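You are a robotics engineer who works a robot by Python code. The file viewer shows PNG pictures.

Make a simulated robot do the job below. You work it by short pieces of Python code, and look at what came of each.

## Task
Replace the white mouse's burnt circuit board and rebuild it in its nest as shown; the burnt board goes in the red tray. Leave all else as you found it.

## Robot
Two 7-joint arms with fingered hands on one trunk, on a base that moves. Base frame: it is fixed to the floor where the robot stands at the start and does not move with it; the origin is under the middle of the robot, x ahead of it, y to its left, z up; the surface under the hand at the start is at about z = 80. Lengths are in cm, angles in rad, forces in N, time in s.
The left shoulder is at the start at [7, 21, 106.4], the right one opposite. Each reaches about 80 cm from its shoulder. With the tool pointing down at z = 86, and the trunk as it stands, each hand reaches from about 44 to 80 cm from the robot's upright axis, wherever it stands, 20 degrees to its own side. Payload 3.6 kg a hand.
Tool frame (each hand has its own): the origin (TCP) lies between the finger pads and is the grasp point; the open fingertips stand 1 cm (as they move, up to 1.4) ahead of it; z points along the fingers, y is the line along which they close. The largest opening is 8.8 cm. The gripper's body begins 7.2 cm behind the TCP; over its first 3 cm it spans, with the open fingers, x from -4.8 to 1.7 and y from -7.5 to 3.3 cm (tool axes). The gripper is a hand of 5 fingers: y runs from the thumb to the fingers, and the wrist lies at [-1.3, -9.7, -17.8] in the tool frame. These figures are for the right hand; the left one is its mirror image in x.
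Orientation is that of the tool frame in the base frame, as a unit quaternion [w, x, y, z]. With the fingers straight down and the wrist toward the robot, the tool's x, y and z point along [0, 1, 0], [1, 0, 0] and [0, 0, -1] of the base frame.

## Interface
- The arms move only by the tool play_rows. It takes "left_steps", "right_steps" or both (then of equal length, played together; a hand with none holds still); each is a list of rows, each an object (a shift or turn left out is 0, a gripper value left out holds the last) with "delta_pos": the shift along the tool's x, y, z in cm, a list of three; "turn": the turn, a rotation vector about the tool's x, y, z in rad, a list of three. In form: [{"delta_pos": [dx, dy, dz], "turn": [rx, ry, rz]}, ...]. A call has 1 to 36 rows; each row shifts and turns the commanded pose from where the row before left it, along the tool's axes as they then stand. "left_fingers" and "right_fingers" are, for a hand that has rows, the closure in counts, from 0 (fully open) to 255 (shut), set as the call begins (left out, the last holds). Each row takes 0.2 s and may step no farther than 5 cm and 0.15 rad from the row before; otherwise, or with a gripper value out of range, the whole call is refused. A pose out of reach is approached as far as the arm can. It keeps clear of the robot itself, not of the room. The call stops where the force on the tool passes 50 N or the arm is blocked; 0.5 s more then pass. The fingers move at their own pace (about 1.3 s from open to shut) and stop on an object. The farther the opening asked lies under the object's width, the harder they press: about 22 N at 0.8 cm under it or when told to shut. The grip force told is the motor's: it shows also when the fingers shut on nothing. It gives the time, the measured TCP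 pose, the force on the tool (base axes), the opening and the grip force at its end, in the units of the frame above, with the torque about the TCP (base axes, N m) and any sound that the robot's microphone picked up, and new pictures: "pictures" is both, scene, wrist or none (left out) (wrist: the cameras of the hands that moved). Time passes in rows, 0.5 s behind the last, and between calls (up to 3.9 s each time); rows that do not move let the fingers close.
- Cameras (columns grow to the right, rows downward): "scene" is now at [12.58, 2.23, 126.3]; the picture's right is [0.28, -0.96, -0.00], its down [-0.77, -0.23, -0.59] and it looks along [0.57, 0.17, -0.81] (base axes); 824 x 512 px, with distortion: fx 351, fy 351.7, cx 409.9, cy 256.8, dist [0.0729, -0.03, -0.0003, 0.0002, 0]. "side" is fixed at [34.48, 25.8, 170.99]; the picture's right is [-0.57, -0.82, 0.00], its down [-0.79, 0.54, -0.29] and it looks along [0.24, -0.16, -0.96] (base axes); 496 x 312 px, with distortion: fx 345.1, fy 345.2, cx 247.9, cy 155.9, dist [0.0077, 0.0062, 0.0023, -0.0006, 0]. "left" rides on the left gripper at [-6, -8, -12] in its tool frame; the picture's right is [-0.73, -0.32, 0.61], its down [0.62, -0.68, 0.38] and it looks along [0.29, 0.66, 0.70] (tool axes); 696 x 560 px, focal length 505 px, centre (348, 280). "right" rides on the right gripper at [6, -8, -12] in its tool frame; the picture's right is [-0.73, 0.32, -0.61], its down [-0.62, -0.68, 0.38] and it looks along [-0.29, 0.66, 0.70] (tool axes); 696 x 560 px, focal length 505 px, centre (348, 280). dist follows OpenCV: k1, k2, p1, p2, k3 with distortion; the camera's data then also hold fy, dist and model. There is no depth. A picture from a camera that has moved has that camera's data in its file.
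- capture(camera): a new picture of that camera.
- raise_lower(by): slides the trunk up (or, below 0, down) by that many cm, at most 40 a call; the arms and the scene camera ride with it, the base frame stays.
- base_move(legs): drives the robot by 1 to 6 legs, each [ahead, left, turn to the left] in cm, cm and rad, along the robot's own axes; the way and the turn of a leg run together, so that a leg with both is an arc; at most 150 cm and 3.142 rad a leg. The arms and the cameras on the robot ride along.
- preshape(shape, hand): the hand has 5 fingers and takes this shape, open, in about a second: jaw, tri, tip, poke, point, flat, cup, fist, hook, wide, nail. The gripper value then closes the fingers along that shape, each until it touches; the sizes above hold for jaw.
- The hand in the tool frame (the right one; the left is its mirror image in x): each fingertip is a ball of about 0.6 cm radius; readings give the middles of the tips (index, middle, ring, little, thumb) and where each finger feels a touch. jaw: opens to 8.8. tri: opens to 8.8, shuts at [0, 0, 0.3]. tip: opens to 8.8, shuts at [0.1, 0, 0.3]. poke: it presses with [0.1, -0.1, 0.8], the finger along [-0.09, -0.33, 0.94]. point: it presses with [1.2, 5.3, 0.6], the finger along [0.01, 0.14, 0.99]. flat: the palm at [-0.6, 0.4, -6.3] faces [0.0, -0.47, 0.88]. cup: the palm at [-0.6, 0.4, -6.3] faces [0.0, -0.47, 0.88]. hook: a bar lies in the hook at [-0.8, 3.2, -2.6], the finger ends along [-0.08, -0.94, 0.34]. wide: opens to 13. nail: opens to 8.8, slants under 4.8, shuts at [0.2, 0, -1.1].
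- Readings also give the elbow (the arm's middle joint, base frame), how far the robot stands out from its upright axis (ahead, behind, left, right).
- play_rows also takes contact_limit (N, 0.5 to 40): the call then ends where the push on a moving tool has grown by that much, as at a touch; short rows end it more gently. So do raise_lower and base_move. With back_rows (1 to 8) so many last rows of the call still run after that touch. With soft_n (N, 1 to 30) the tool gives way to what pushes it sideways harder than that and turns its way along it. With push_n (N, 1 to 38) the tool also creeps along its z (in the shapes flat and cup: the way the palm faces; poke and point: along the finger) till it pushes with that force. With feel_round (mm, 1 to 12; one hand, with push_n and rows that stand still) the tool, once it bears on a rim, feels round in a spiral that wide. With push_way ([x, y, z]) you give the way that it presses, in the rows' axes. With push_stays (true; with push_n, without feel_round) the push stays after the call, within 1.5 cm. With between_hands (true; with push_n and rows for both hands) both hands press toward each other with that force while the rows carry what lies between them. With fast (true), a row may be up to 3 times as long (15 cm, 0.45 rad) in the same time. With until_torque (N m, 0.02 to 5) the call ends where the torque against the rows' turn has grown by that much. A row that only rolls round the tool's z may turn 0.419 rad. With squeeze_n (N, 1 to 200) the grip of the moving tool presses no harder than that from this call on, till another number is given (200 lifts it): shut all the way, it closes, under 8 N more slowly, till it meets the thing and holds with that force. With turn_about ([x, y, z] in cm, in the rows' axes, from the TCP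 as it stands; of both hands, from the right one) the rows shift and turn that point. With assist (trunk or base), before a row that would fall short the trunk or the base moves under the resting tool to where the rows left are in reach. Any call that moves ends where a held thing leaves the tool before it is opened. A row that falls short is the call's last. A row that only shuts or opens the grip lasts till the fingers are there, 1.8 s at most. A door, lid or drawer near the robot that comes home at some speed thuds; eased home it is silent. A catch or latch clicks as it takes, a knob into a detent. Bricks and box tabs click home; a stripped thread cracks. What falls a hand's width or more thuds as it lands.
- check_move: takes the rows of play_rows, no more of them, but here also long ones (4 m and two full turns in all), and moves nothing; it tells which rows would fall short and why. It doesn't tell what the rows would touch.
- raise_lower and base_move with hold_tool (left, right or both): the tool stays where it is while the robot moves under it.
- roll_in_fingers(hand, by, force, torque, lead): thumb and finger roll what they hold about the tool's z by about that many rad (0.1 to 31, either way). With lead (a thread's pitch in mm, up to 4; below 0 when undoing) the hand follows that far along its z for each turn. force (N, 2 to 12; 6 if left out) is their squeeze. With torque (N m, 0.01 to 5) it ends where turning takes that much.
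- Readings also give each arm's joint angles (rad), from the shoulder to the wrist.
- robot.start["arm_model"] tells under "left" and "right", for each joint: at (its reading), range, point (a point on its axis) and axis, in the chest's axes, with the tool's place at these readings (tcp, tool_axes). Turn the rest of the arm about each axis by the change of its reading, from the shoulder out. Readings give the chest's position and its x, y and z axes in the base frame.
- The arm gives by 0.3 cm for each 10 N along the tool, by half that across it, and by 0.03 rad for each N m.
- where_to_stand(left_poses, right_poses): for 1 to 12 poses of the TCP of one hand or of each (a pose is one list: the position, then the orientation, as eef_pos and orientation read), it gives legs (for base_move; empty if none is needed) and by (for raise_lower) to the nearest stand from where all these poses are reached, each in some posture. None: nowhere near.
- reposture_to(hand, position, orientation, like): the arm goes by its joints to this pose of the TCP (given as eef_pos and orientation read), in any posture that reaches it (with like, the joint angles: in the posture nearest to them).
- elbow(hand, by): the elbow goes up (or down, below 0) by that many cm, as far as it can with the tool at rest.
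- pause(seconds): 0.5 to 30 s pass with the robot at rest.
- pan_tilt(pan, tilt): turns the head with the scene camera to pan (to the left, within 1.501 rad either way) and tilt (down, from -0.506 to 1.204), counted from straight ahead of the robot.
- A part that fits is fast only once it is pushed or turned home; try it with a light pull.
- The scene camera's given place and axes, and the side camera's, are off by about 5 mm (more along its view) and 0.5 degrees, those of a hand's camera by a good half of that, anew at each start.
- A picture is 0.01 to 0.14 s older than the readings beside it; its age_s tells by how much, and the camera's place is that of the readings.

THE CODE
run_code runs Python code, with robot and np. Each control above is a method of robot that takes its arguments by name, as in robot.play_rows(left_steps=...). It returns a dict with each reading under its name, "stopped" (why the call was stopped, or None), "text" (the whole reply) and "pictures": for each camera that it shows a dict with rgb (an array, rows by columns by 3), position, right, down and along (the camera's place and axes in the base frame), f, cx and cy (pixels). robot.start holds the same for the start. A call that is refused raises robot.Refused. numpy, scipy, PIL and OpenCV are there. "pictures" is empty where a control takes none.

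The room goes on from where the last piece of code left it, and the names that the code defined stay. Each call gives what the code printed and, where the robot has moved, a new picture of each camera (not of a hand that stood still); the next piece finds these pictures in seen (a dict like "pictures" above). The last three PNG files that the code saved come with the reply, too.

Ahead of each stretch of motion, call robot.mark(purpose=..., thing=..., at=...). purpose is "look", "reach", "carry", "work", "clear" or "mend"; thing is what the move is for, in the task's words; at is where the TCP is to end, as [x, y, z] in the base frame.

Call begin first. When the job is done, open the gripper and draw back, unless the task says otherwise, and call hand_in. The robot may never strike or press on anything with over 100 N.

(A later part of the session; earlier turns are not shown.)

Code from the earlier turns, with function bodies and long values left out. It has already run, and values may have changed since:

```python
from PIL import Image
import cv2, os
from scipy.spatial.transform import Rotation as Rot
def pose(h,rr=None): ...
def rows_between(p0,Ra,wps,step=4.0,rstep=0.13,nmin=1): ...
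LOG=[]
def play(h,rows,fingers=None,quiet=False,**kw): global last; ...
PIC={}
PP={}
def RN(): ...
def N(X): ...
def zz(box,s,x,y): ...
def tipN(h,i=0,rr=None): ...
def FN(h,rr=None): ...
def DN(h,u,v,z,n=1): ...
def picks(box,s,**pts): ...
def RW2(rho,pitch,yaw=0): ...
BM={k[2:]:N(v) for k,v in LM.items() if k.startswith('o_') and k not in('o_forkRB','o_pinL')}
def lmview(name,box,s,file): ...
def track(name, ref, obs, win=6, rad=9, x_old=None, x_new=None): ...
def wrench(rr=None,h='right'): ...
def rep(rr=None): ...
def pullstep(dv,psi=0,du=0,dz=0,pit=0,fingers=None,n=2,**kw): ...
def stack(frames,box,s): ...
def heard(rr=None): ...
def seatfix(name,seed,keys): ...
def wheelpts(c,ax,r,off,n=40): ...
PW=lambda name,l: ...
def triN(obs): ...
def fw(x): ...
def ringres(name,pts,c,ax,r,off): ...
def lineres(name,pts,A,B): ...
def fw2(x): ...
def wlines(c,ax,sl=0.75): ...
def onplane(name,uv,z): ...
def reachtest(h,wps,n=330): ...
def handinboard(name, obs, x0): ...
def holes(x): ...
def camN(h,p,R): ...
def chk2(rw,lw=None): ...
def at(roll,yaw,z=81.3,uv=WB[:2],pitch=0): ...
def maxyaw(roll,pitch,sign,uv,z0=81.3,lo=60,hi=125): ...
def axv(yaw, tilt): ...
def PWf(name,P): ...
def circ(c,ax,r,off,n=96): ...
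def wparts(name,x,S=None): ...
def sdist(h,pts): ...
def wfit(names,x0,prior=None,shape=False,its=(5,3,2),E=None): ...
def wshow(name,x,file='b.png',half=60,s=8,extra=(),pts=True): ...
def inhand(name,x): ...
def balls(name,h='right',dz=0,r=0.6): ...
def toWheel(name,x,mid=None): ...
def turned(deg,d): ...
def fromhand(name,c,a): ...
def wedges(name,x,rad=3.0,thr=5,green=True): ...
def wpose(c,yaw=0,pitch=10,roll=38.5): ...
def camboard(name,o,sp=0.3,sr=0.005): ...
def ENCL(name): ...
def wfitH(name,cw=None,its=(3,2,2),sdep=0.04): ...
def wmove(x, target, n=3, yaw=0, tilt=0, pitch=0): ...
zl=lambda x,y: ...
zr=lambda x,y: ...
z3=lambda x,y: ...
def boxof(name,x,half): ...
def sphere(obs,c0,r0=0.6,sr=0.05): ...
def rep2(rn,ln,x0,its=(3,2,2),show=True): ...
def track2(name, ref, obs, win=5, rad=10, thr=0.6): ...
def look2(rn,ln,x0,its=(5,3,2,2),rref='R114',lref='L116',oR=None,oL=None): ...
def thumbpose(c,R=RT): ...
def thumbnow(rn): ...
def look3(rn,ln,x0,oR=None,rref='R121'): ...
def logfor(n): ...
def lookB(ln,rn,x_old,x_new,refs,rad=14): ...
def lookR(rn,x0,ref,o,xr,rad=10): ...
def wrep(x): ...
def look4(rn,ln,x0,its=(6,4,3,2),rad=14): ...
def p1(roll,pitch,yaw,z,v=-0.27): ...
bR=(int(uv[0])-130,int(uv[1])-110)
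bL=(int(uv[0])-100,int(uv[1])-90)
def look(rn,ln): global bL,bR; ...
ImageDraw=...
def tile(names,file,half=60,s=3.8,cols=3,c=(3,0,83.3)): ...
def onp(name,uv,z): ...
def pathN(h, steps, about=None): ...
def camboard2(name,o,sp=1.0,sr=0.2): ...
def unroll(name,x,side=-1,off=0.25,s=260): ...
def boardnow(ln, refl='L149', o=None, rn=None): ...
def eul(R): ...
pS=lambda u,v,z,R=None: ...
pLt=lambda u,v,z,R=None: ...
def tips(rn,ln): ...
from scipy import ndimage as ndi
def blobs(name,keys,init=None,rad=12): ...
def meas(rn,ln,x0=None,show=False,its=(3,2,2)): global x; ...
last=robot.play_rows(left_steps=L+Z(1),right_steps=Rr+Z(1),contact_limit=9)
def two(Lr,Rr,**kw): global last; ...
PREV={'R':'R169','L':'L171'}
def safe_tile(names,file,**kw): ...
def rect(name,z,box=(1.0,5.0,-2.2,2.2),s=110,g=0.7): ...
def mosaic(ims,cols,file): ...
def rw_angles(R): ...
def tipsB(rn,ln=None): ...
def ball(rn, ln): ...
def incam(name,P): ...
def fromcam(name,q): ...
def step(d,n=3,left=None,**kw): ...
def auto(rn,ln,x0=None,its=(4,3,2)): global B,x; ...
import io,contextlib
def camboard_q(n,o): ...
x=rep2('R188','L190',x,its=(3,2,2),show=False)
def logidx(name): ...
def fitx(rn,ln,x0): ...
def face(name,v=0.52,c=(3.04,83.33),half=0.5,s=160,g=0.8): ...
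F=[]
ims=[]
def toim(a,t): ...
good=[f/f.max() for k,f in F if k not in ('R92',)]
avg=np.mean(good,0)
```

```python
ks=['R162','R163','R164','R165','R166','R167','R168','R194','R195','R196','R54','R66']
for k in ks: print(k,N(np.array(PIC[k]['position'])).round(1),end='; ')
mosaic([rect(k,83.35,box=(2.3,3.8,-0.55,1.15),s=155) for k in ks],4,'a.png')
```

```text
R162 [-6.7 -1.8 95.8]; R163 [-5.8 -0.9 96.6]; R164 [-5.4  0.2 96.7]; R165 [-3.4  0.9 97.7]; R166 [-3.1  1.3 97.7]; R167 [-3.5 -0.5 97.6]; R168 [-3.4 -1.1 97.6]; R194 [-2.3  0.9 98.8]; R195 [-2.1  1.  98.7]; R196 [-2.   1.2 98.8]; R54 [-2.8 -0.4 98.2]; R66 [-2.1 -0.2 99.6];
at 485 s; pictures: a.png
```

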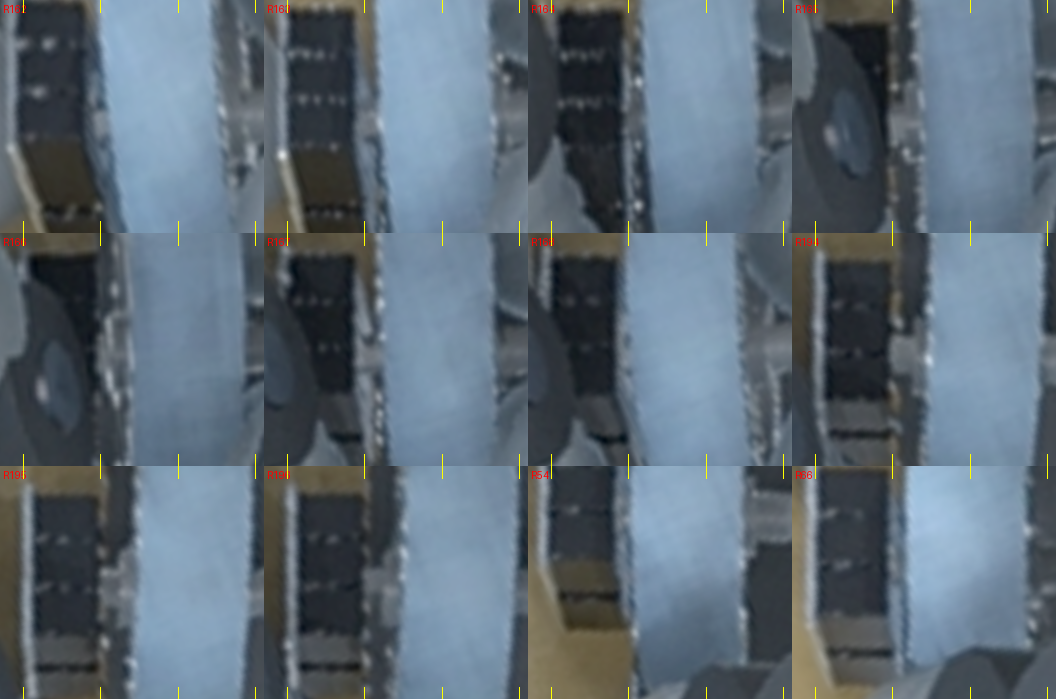

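```python
print(rw_angles(pose('right')[1]))
t,R=pose('right');Rt=RW2(30,4,-3);c=t+R@np.array([0.05,1.0,0.35])
def poseI(d,Rn,c=c,t=t,R=R):   # pose that puts the index at its present place + d with orientation Rn
    return c+RN()@np.array(d,float)-Rn@(R.T@(c-t)),Rn
from scipy.spatial.transform import Slerp
sl=Slerp([0,1],Rot.from_matrix([R,Rt]));Rm=lambda a: sl([a]).as_matrix()[0]
wps=[(*poseI((0.05,-0.45,0.17),Rm(0)),2),(*poseI((0.35,-0.4,0.8),Rm(0.4)),2),(*poseI((1.06,0.12,0.75),Rm(1)),3),(*poseI((1.06,0.17,0.38),Rm(1)),2)]
rows=rows_between(t,R,wps);print(robot.check_move(right_steps=rows)['text'][:60])
play('right',rows,fingers=239,quiet=True);rep()
look('R197','L199')
```

```text
[17.7 13.8 -6.9]
every row is in reach
right fingertips at the last pose, as 
F [-0.1 -2.2  0.9] Mmid [ 3.1  0.5 -0.1] gap 0.6 grip 0.0 I [ 3.75 -0.87 83.9 ] T [ 1.91 -0.81 84.1 ] | touch [(0, [-0.22, 0.16, -0.45])] | L [-2.5 -0.8 12.1] [] None
(171, 268) (293, 237)
at 488 s; pictures: scene, right, side, a.png, b.png
```

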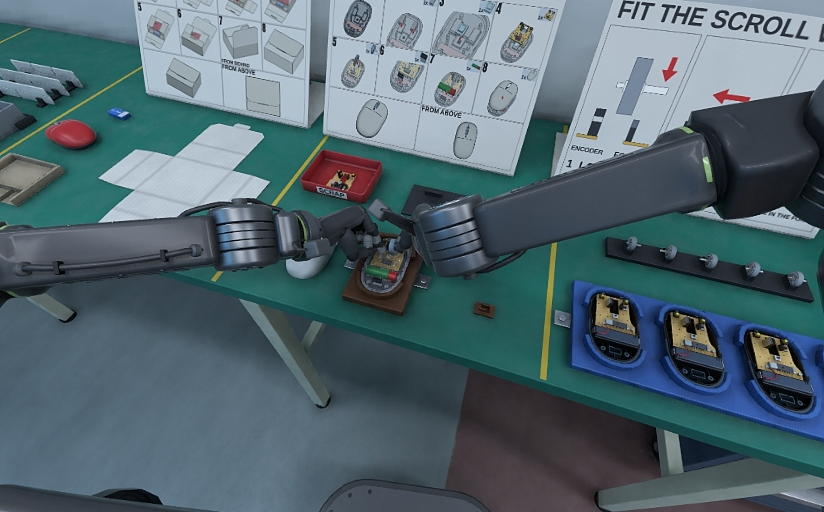

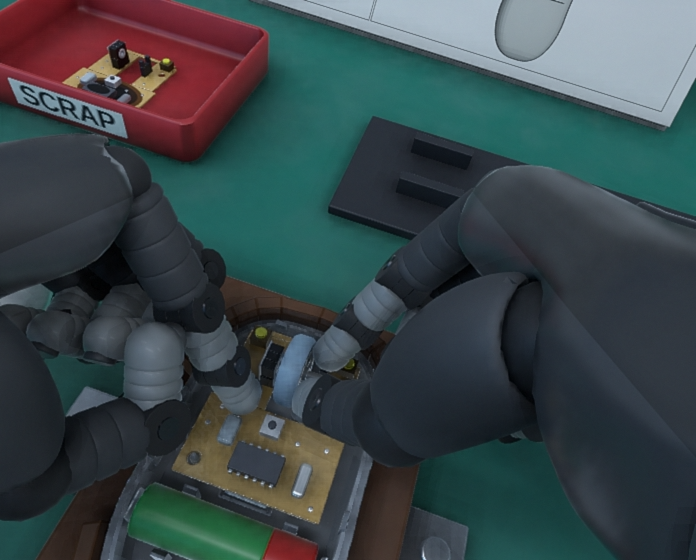

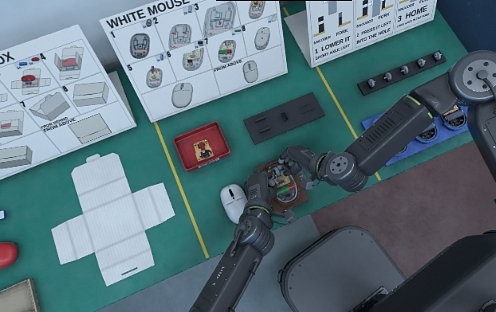

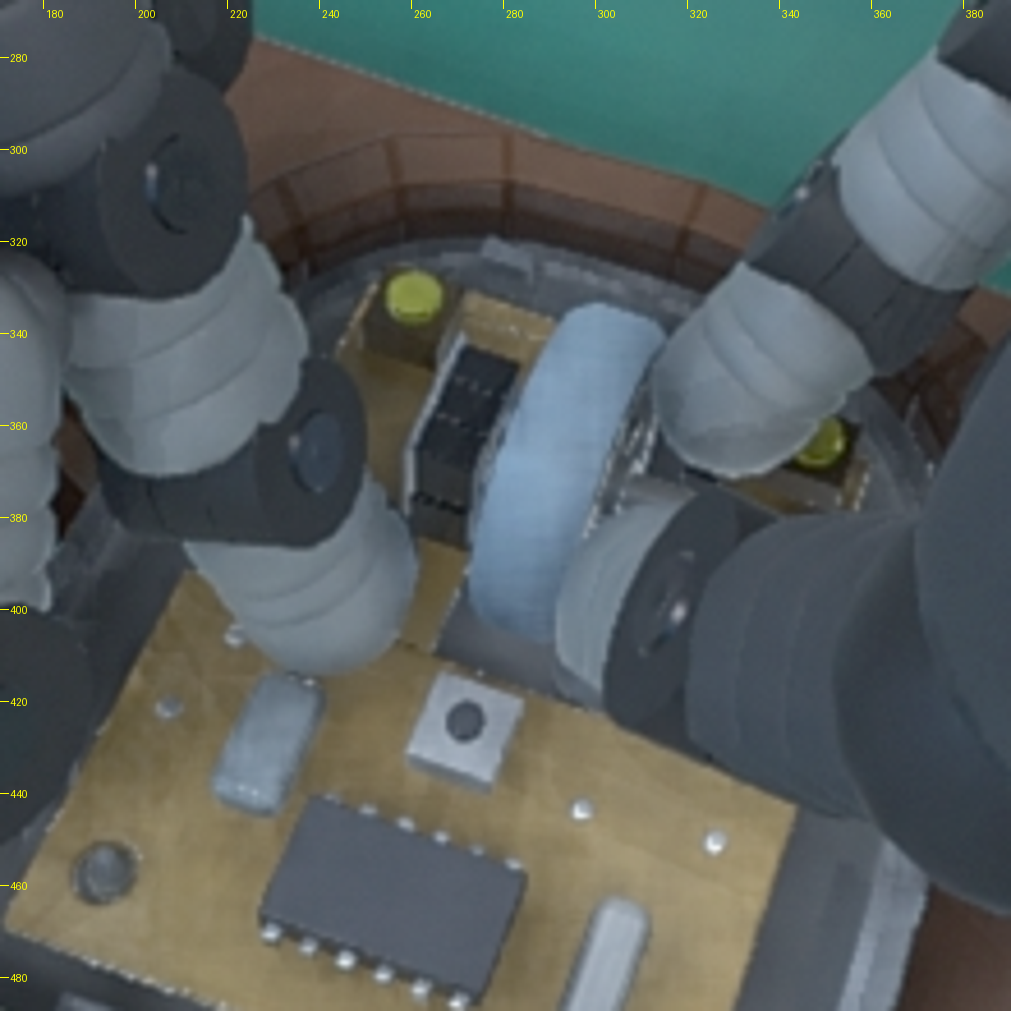

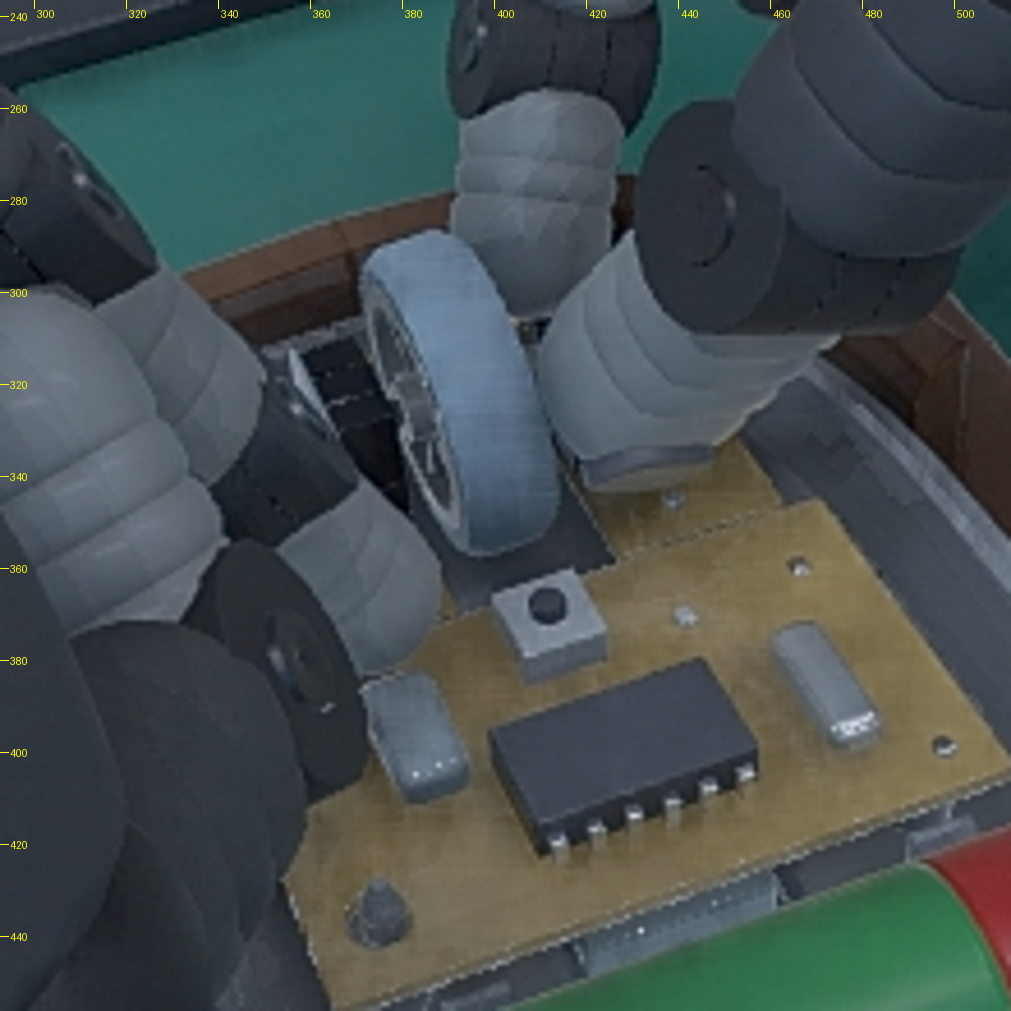

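```python
camboard('R197',picks(bR,4.6,dpi=(465,721),l2=(235,635),l3=(168,708),hL=(105,872),swL=(414,297),s2=(582,809),s4=(714,842)))
camboard('L199',picks(bL,4.6,dpi=(548,604),s1=(674,498),s2=(684,616),s3=(944,745),s4=(799,566),hL=(379,917),icRR=(757,748)))
PREV['R']='R197';PREV['L']='L199'
x=rep2('R197','L199',x,its=(3,2,2),show=False);wrep(x)
ob={'R197':[zz(bR,4.6,*p) for p in [(652,385),(660,430),(688,462),(728,477),(768,471),(668,340)]],
    'L199':[zz(bL,4.6,*p) for p in [(611,235),(452,218)]]}
sI=sphere(ob,(3.8,-1.0,83.9),0.57,0.01)
ob={'R197':[zz(bR,4.6,*p) for p in [(555,630),(560,590),(578,550)]],
    'L199':[zz(bL,4.6,*p) for p in [(538,365),(545,405),(565,440),(545,328)]]}
sT=sphere(ob,(2,-1.0,84.0),0.66,0.02)
print([a.round(2) for a in tipsB('R197','L199')])
```

```text
R197 [ 0.16  0.14 -0.2 ] [ 0.16 -0.34  0.44] {'dpi': [0.0, -0.4], 'l2': [0.7, 0.3], 'l3': [0.2, 0.1], 'hL': [-0.2, -0.1], 'swL': [-0.2, -0.2], 's2': [-0.2, 0.0], 's4': [0.1, 0.2]}
L199 [-0.05  0.09  0.06] [ 0.1  -0.49  0.3 ] {'dpi': [-0.2, -0.2], 's1': [0.2, 0.4], 's2': [-0.0, -0.1], 's3': [-0.2, 0.2], 's4': [0.2, -0.2], 'hL': [0.1, 0.2], 'icRR': [-0.0, -0.3]}
wheel [ 3.01 -0.04 83.35 -0.3  -2.71] sd [0.01 0.   0.01 0.19 0.17] rms px 0.41 {'R197': {'t': 54, 'l': 10, 's': 5}, 'L199': {'t': 78, 'l': 10, 's': 0}}
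 tip-hole [-0.02  0.16  0.02] at fork [ 3.01 -0.85 83.39] inhand (array([0.65, 0.07, 1.33]), array([ 0.84, -0.04,  0.54]))
  tip [ 3.02  0.69 83.32] end [ 3.01 -1.4  83.42] at fork [ 3.01 -0.85 83.39]
[ 3.7  -0.93 83.94  0.57] [-0.   -0.   -0.    0.    0.01  0.    0.    0.01  0.01]
[ 1.99 -0.99 84.07  0.67] [ 0.02 -0.01 -0.01  0.   -0.01  0.    0.02  0.01]
[array([ 3.7 , -1.08, 83.96]), array([ 1.86, -1.01, 84.15]), array([ 1.66,  1.18, 83.3 ])]
at 488 s; pictures: none, as the robot has not moved
```

```python
mid=(tipN('right',0)+tipN('right',4))/2
play('right',pathN('right',[((0.2,-0.05,0),(0,0,0),1),((0.2,-0.02,-0.5),(0,-2,0),3),((0.2,0.15,-0.55),(0,-2,-2),2)],about=mid),quiet=True);rep()
def auto2(rn,ln,x0=None):
    global x
    look(rn,ln)
    for n in (rn,ln):
        keys=['l2','l3','s2','s4','s3','dpi'] if n[0]=='R' else ['s2','s3','s4','dpi']
        o=blobs(n,keys,PREV[n[0]]);camboard_q(n,o)
        a=PIC[n]['rgb'].astype(float);yl=np.clip((a[...,0]+a[...,1])/2-a[...,2]*1.9,0,None)*(a[...,1]>a[...,0]*0.98)
        if n[0]=='R':
            g=PWf(n,[BM['swL']])[0];i0,j0=int(g[1])-11,int(g[0])-11;sub=(yl[i0:i0+23,j0:j0+23]>8)
            if sub.sum()>80: yy,xx=np.nonzero(sub);o['swL']=np.array([xx.mean()+j0,yy.mean()+i0])
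        camboard(n,o);PREV[n[0]]=n
    x=rep2(rn,ln,x if x0 is None else x0,its=(4,3,2),show=False);wrep(x)
    a=tipsB(rn,ln);print('I',(a[0]+[0,0.13,0]).round(2),'T',(a[1]+[0.08,0.05,-0.05]).round(2),'tool',last['right_fingertips'][0],last['right_fingertips'][4],rw_angles(pose('right')[1]))
auto2('R198','L200')
```

```text
F [-0.5 -1.3  2.3] Mmid [ 1.4 -2.   2.9] gap 0.71 grip 0.0 I [ 4.04 -0.75 83.48] T [ 2.17 -0.72 83.34] | touch [(0, [-0.11, -0.12, -0.37]), (4, [0.4, 0.27, 0.18])] | L [-2.8 -0.7 11.5] [] None
(168, 261) (293, 236)
R198 [ 0.09  0.16 -0.11] [-0.68 -0.2   0.12] {'l2': [0.5, -0.0], 'l3': [0.2, 0.3], 's2': [-0.3, 0.1], 's4': [-0.1, 0.4], 's3': [0.2, -0.0], 'dpi': [-0.4, -0.5], 'swL': [-0.1, -0.5]}
L200 [-0.08  0.03  0.06] [ 0.19 -0.66 -0.03] {'s2': [0.3, 0.2], 's3': [-0.2, -0.1], 's4': [0.2, -0.0], 'dpi': [-0.3, -0.0]}
wheel [ 3.01 -0.05 83.35 -1.87  0.34] sd [0.01 0.   0.01 0.2  0.16] rms px 0.43 {'R198': {'t': 51, 'l': 29, 's': 4}, 'L200': {'t': 72, 'l': 12, 's': 0}}
 tip-hole [-0.    0.16  0.06] at fork [ 2.98 -0.85 83.35] inhand (array([ 0.79, -0.22,  0.89]), array([ 0.87, -0.05,  0.5 ]))
  tip [ 3.03  0.68 83.36] end [ 2.97 -1.4  83.34] at fork [ 2.98 -0.85 83.35]
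I [ 3.91 -0.91 83.52] T [ 2.12 -0.96 83.31] tool [0.08, 0.87, 0.27] [-0.13, -0.99, 0.38] [30.2  1.9 -4.8]
at 489 s; pictures: scene, right, side, a.png, b.png
```

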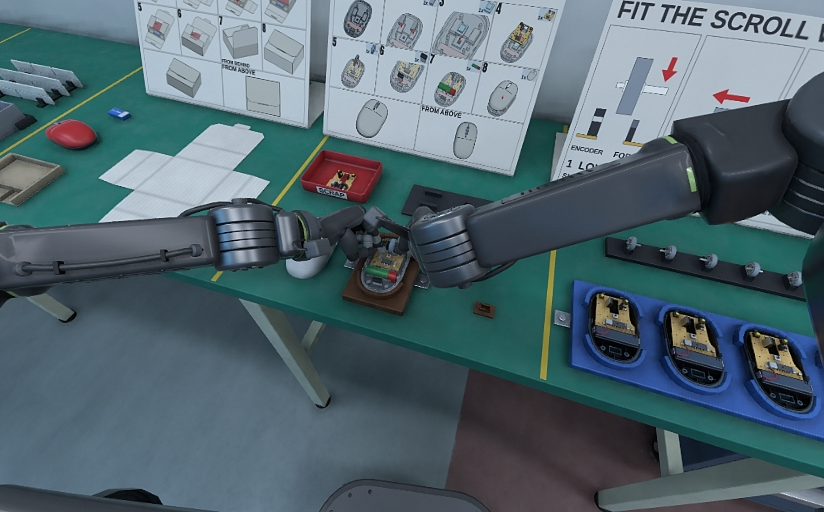

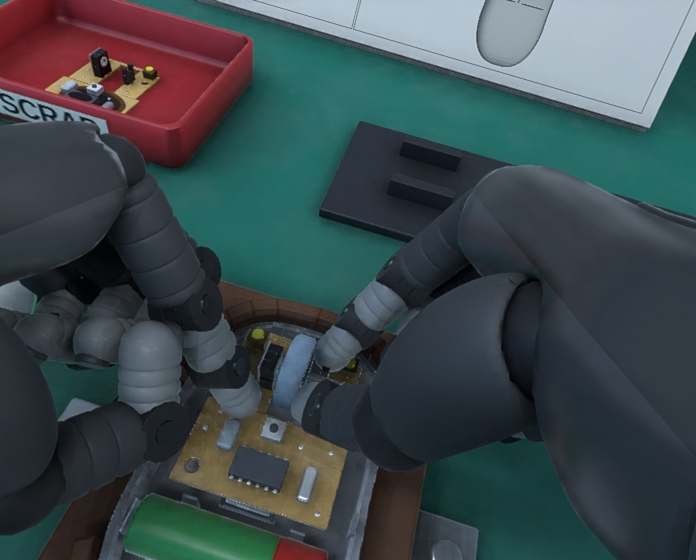

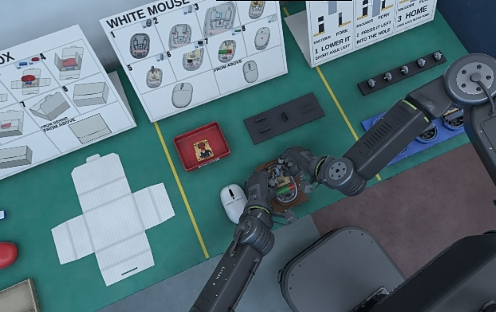

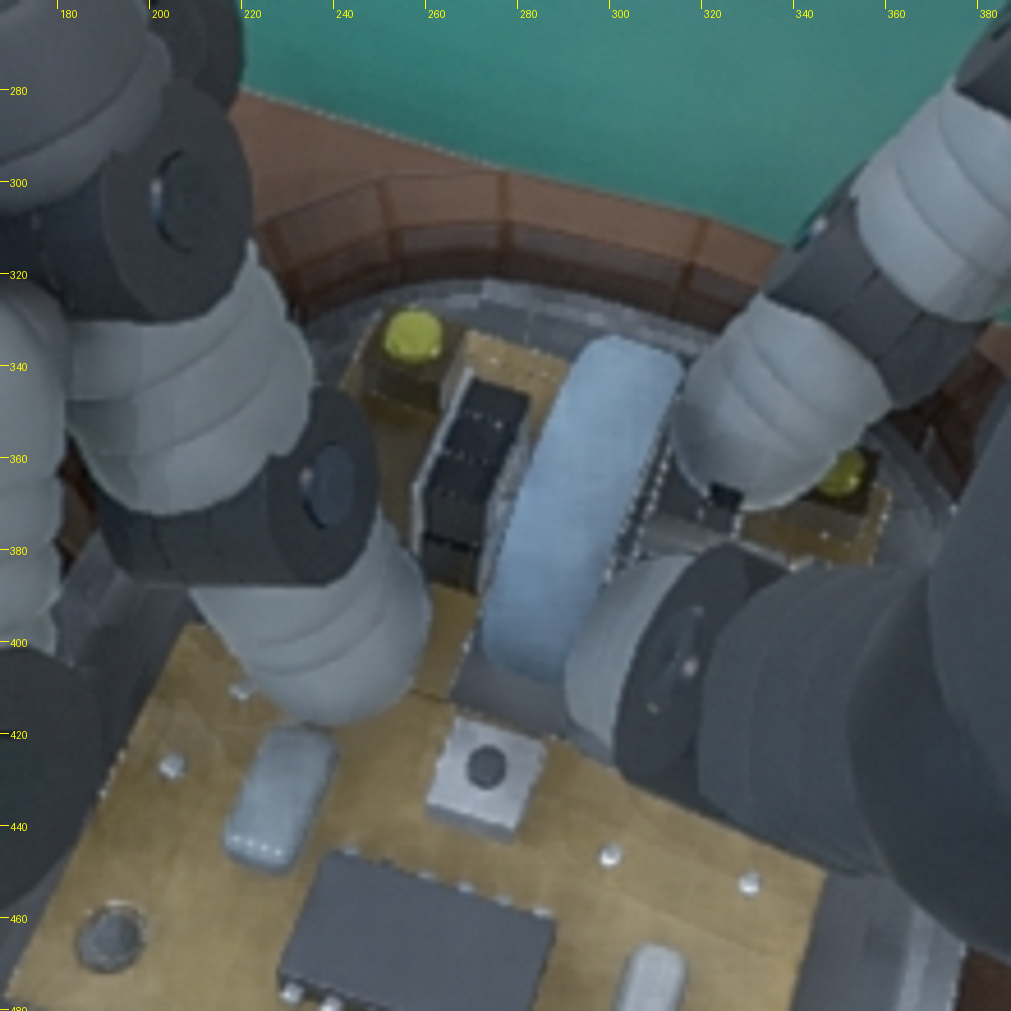

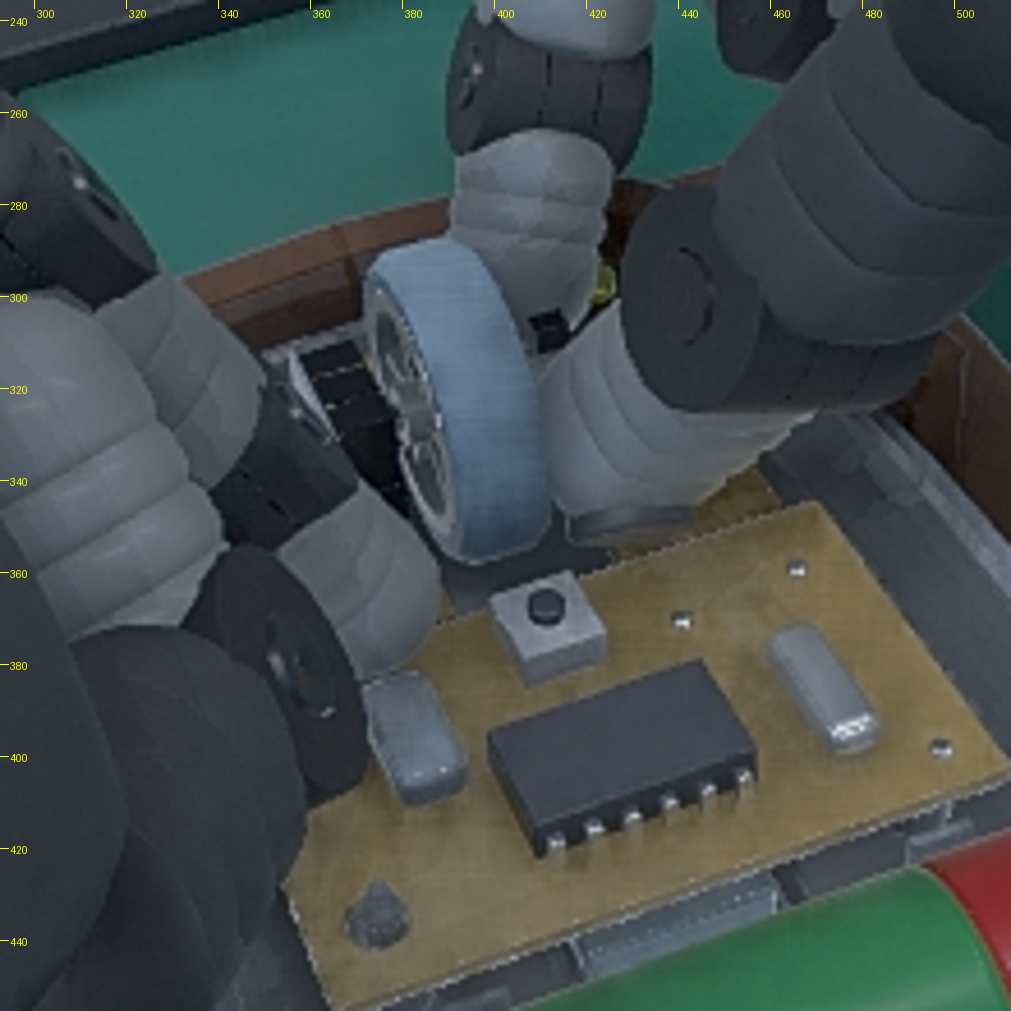

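```python
def push(dv,dyaw,du=0,dz=0,n=4,left=None,dp=0,**kw):
    rows=pathN('right',[((du,dv,dz),(0,dp,dyaw),n)],about=tipN('right',0))
    if left is None: play('right',rows,quiet=True,**kw);rep()
    else: two(left,rows,**kw)
print(robot.check_move(right_steps=pathN('right',[((0,1.5,-0.2),(0,0,-31),8)],about=tipN('right',0)))['text'][:200])
push(0.62,-11,du=-0.03,dz=-0.12,left=DN('left',0,0.05,-0.18,2))
auto2('R199','L201')
```

```text
every row is in reach
right fingertips at the last pose, as now bent (base frame): [[48.8, 7.7, 83.1], [46.0, 6.6, 86.3], [44.6, 5.7, 86.3], [43.7, 5.0, 86.3], [47.3, 9.0, 83.0]]
F [ -3.6 -11.2   7.7] Mmid [-2.9  5.8 11.4] gap 0.77 grip 0.0 I [ 4.09 -0.59 83.42] T [ 2.16 -0.58 83.45] | touch [(0, [-0.12, 0.19, -0.21]), (4, [-0.1, 0.43, -0.43])] | L [-3.5  1.7 15. ] [] None
   left [(0, [2.19, 1.49, 82.64], [0.45, 0.1, -0.57])]
(178, 264) (293, 237)
R199 [ 0.09  0.17 -0.04] [-0.64 -0.18  0.3 ] {'l2': [0.8, 0.0], 'l3': [-0.1, 0.7], 's2': [-0.0, 0.4], 's3': [-0.1, -0.2], 'dpi': [-0.1, -0.2], 'swL': [0.0, -0.5]}
L201 [ 0.02 -0.02 -0.12] [ 0.55 -0.45 -0.26] {'s2': [0.3, 0.4], 's3': [-0.0, -0.1], 's4': [0.0, 0.1], 'dpi': [-0.3, -0.2]}
wheel [ 3.   -0.02 83.39 -2.6   0.38] sd [0.01 0.   0.01 0.2  0.18] rms px 0.59 {'R199': {'t': 64, 'l': 46, 's': 6}, 'L201': {'t': 62, 'l': 17, 's': 0}}
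 tip-hole [-0.    0.19  0.09] at fork [ 2.96 -0.85 83.38] inhand (array([ 0.56, -0.18,  0.71]), array([ 0.85, -0.23,  0.48]))
  tip [ 3.03  0.71 83.39] end [ 2.94 -1.37 83.38] at fork [ 2.96 -0.85 83.38]
I [ 3.93 -0.79 83.49] T [ 2.08 -0.88 83.45] tool [0.07, 1.06, 0.28] [-0.41, -0.8, 0.06] [ 29.8   2.3 -15.9]
at 491 s; pictures: scene, right, side, a.png, b.png
```

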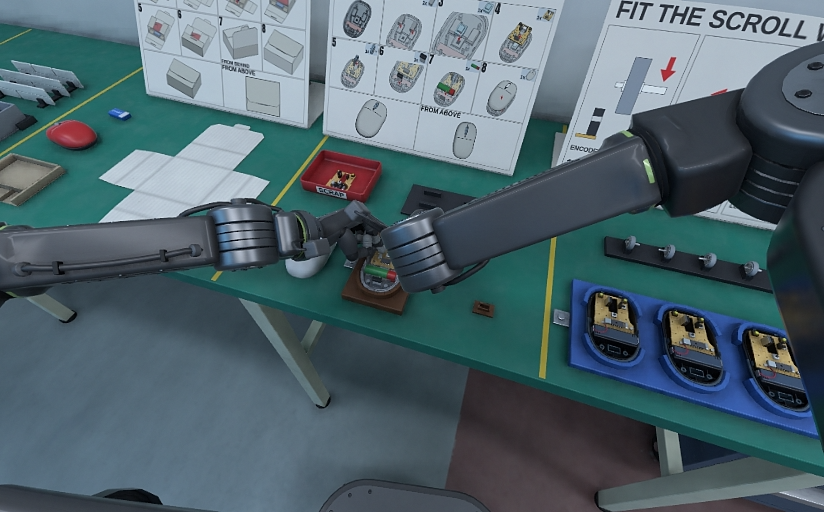

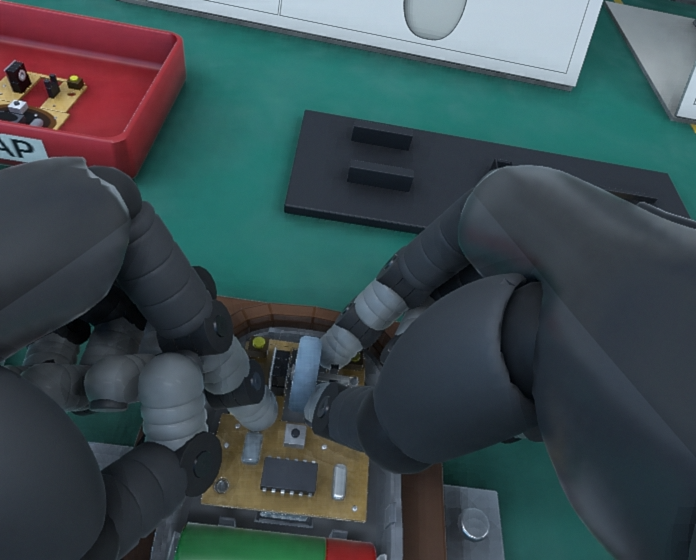

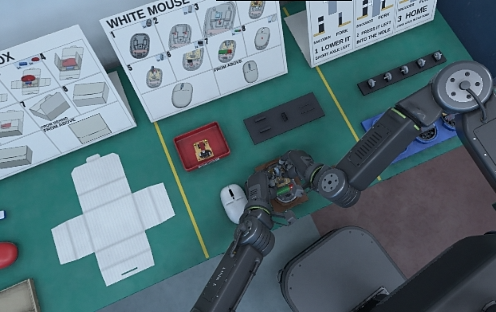

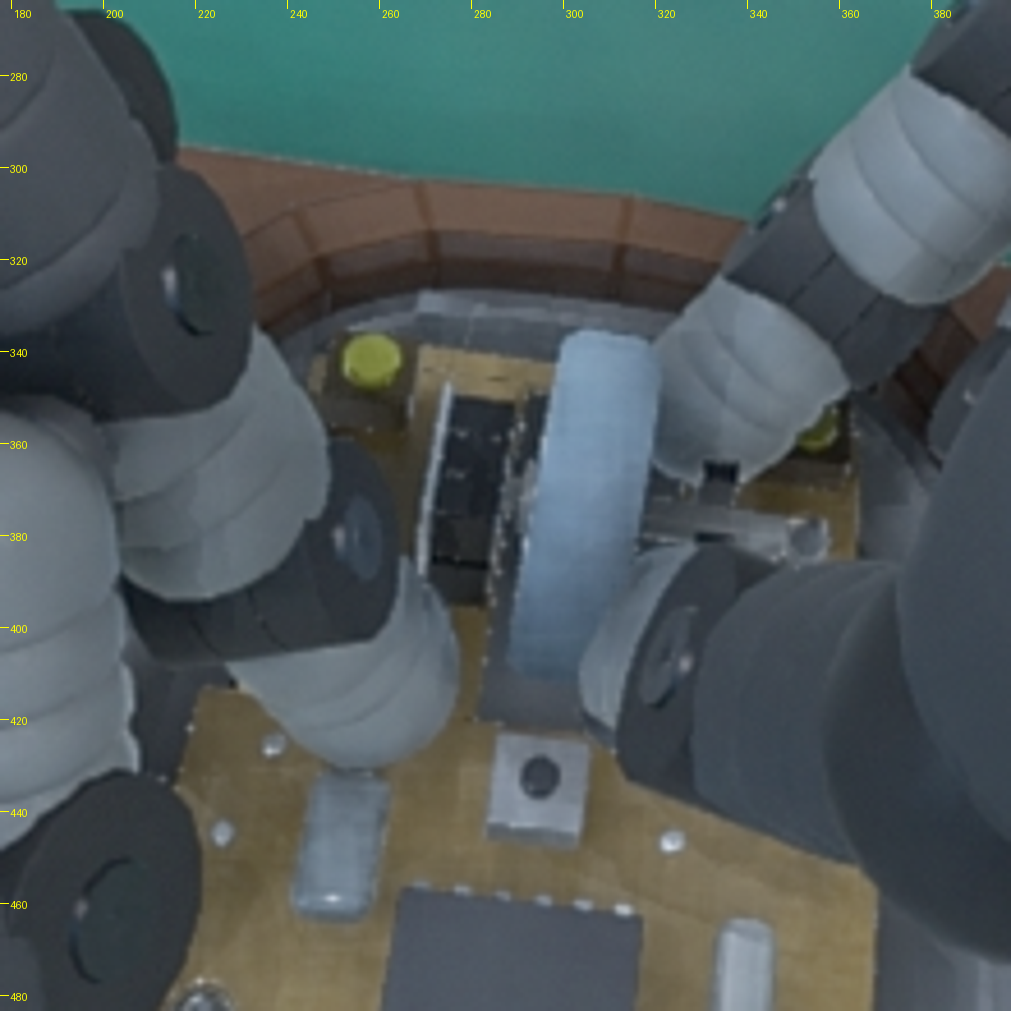

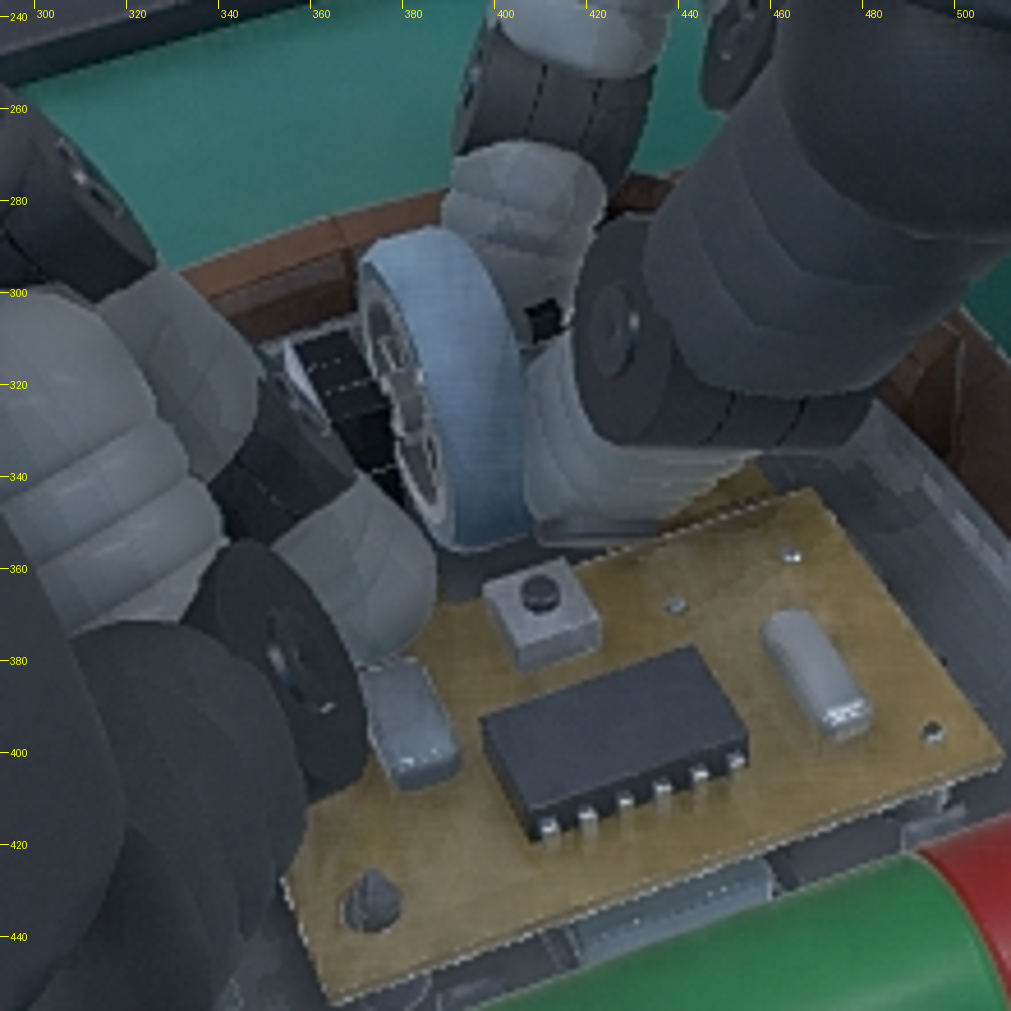

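```python
push(0.62,-2,du=-0.12,dz=-0.03,n=3)
auto2('R200','L202')
```

```text
F [ -4.2 -21.    6.7] Mmid [-2.3  5.7 -3.4] gap 0.96 grip 5.0 I [ 3.99 -0.59 83.27] T [ 2.05 -0.54 83.29] | touch [(0, [0.05, 0.43, -0.04]), (4, [0.05, 0.28, -0.45])] | L [-3.7  2.5 14.5] [] None
(192, 266) (296, 235)
R200 [ 0.3   0.07 -0.09] [ 0.02 -0.16 -0.15] {'l2': [0.6, 0.6], 'l3': [-0.7, -4.4], 's2': [0.0, -0.0], 's3': [-0.1, -0.0], 'dpi': [0.2, 0.2], 'swL': [-0.1, -0.1]}
L202 [ 0.14 -0.1  -0.04] [ 0.53 -0.71 -0.32] {'s2': [0.0, 0.4], 's3': [-0.0, -0.1], 's4': [0.1, 0.1], 'dpi': [-0.1, -0.3]}
wheel [ 3.01 -0.01 83.37 -0.9  -0.21] sd [0.01 0.   0.01 0.21 0.15] rms px 0.51 {'R200': {'t': 62, 'l': 40, 's': 8}, 'L202': {'t': 64, 'l': 14, 's': 2}}
 tip-hole [-0.01  0.19  0.07] at fork [ 3.   -0.85 83.37] inhand (array([ 0.38, -0.03,  0.62]), array([ 0.82, -0.3 ,  0.49]))
  tip [ 3.02  0.72 83.37] end [ 2.99 -1.37 83.38] at fork [ 3.   -0.85 83.37]
I [ 3.79 -0.72 83.46] T [ 1.94 -0.75 83.42] tool [-0.05, 1.08, 0.24] [-0.56, -0.77, 0.0] [ 30.1   2.  -18.4]
at 492 s; pictures: scene, side, a.png, b.png
```

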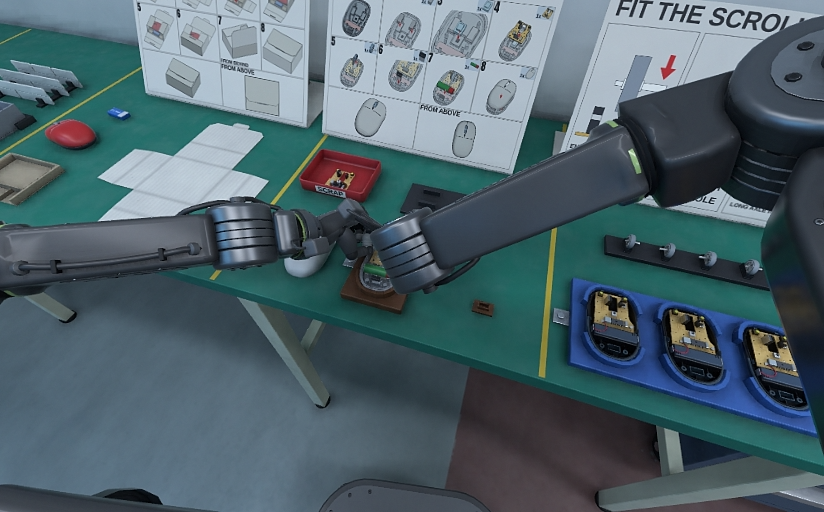

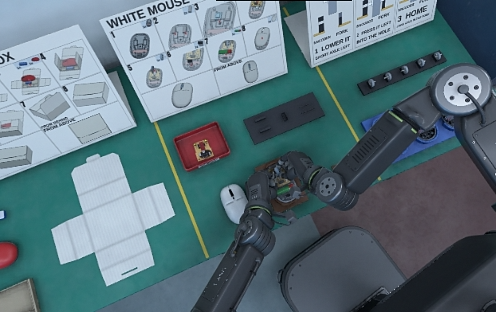

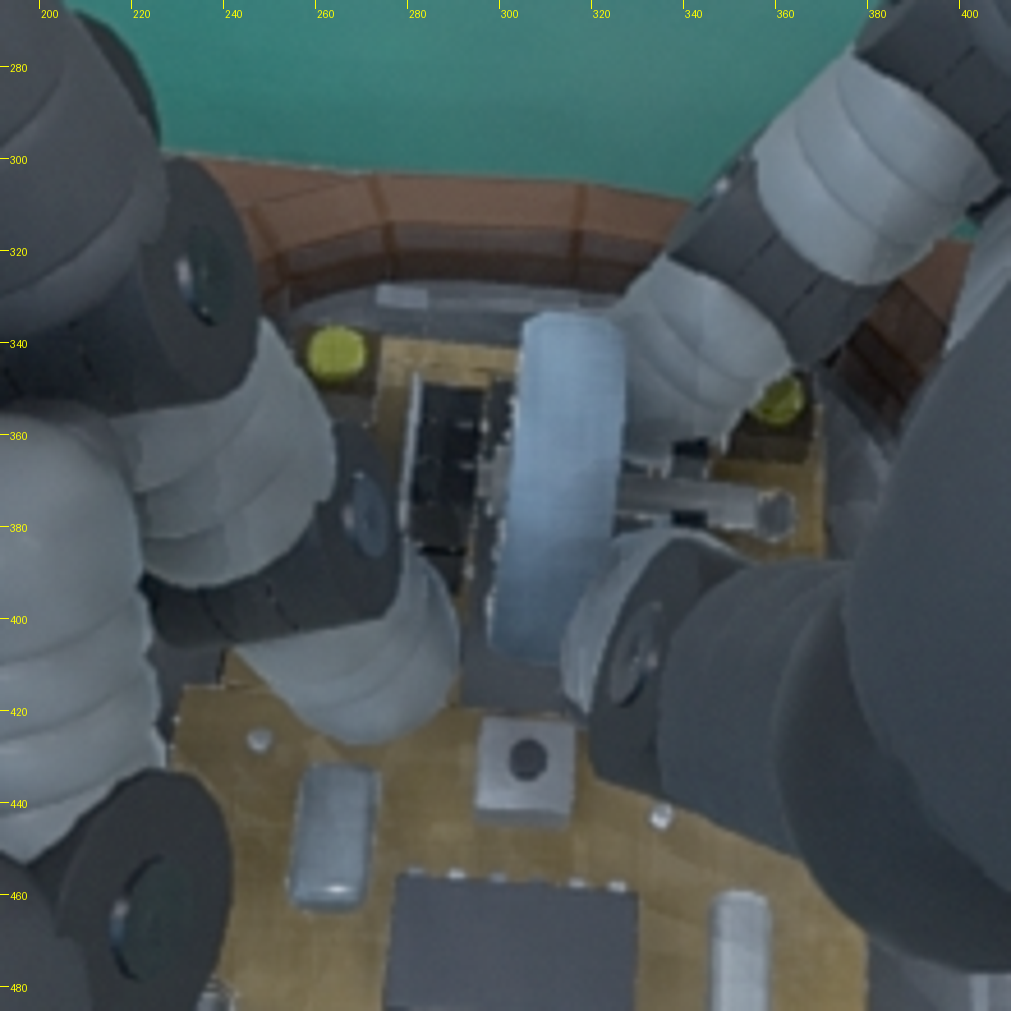

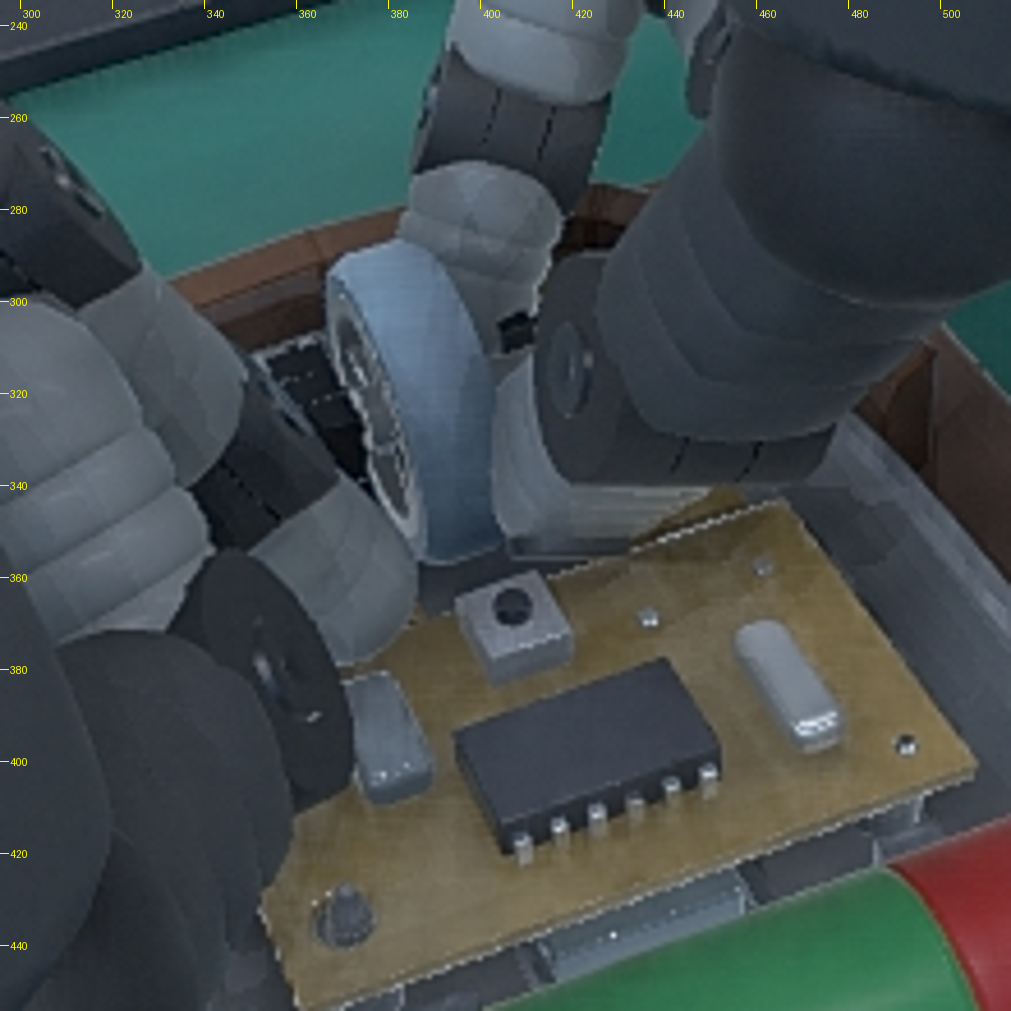

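```python
push(0.68,-6,du=0.02,dz=-0.1,n=3)
auto2('R201','L203')
```

```text
F [ -7.2 -32.8   9.2] Mmid [ 0.3  8.8 -6.5] gap 0.85 grip 4.4 I [ 3.93 -0.25 83.33] T [ 2.05 -0.58 83.44] | touch [(0, [0.03, 0.2, 0.1]), (4, [0.05, 0.28, -0.29])] | L [-3.1  2.  12. ] [] None
(201, 264) (287, 233)
R201 [ 0.22 -0.02 -0.02] [ 0.28 -0.27 -0.13] {'l2': [-0.0, -0.1], 's2': [0.0, 0.4], 's3': [0.0, -0.1], 'dpi': [-0.0, -0.1]}
L203 [ 0.04 -0.14 -0.15] [ 0.31 -0.42 -0.47] {'s2': [-0.1, 0.3], 's3': [-0.0, -0.1], 's4': [0.2, 0.1], 'dpi': [-0.1, -0.2]}
wheel [ 2.96  0.02 83.47  0.4  -6.27] sd [0.01 0.   0.01 0.21 0.2 ] rms px 0.67 {'R201': {'t': 63, 'l': 40, 's': 2}, 'L203': {'t': 63, 'l': 15, 's': 3}}
 tip-hole [-0.08  0.23  0.09] at fork [ 2.96 -0.85 83.57] inhand (array([0.2 , 0.04, 0.35]), array([ 0.72, -0.42,  0.55]))
  tip [ 2.95  0.75 83.39] end [ 2.96 -1.32 83.62] at fork [ 2.96 -0.85 83.57]
I [ 3.78 -0.38 83.25] T [ 1.99 -0.79 83.33] tool [-0.03, 1.13, 0.44] [-0.94, -0.44, -0.15] [ 29.5   1.9 -24.5]
at 493 s; pictures: scene, right, side, a.png, b.png
```

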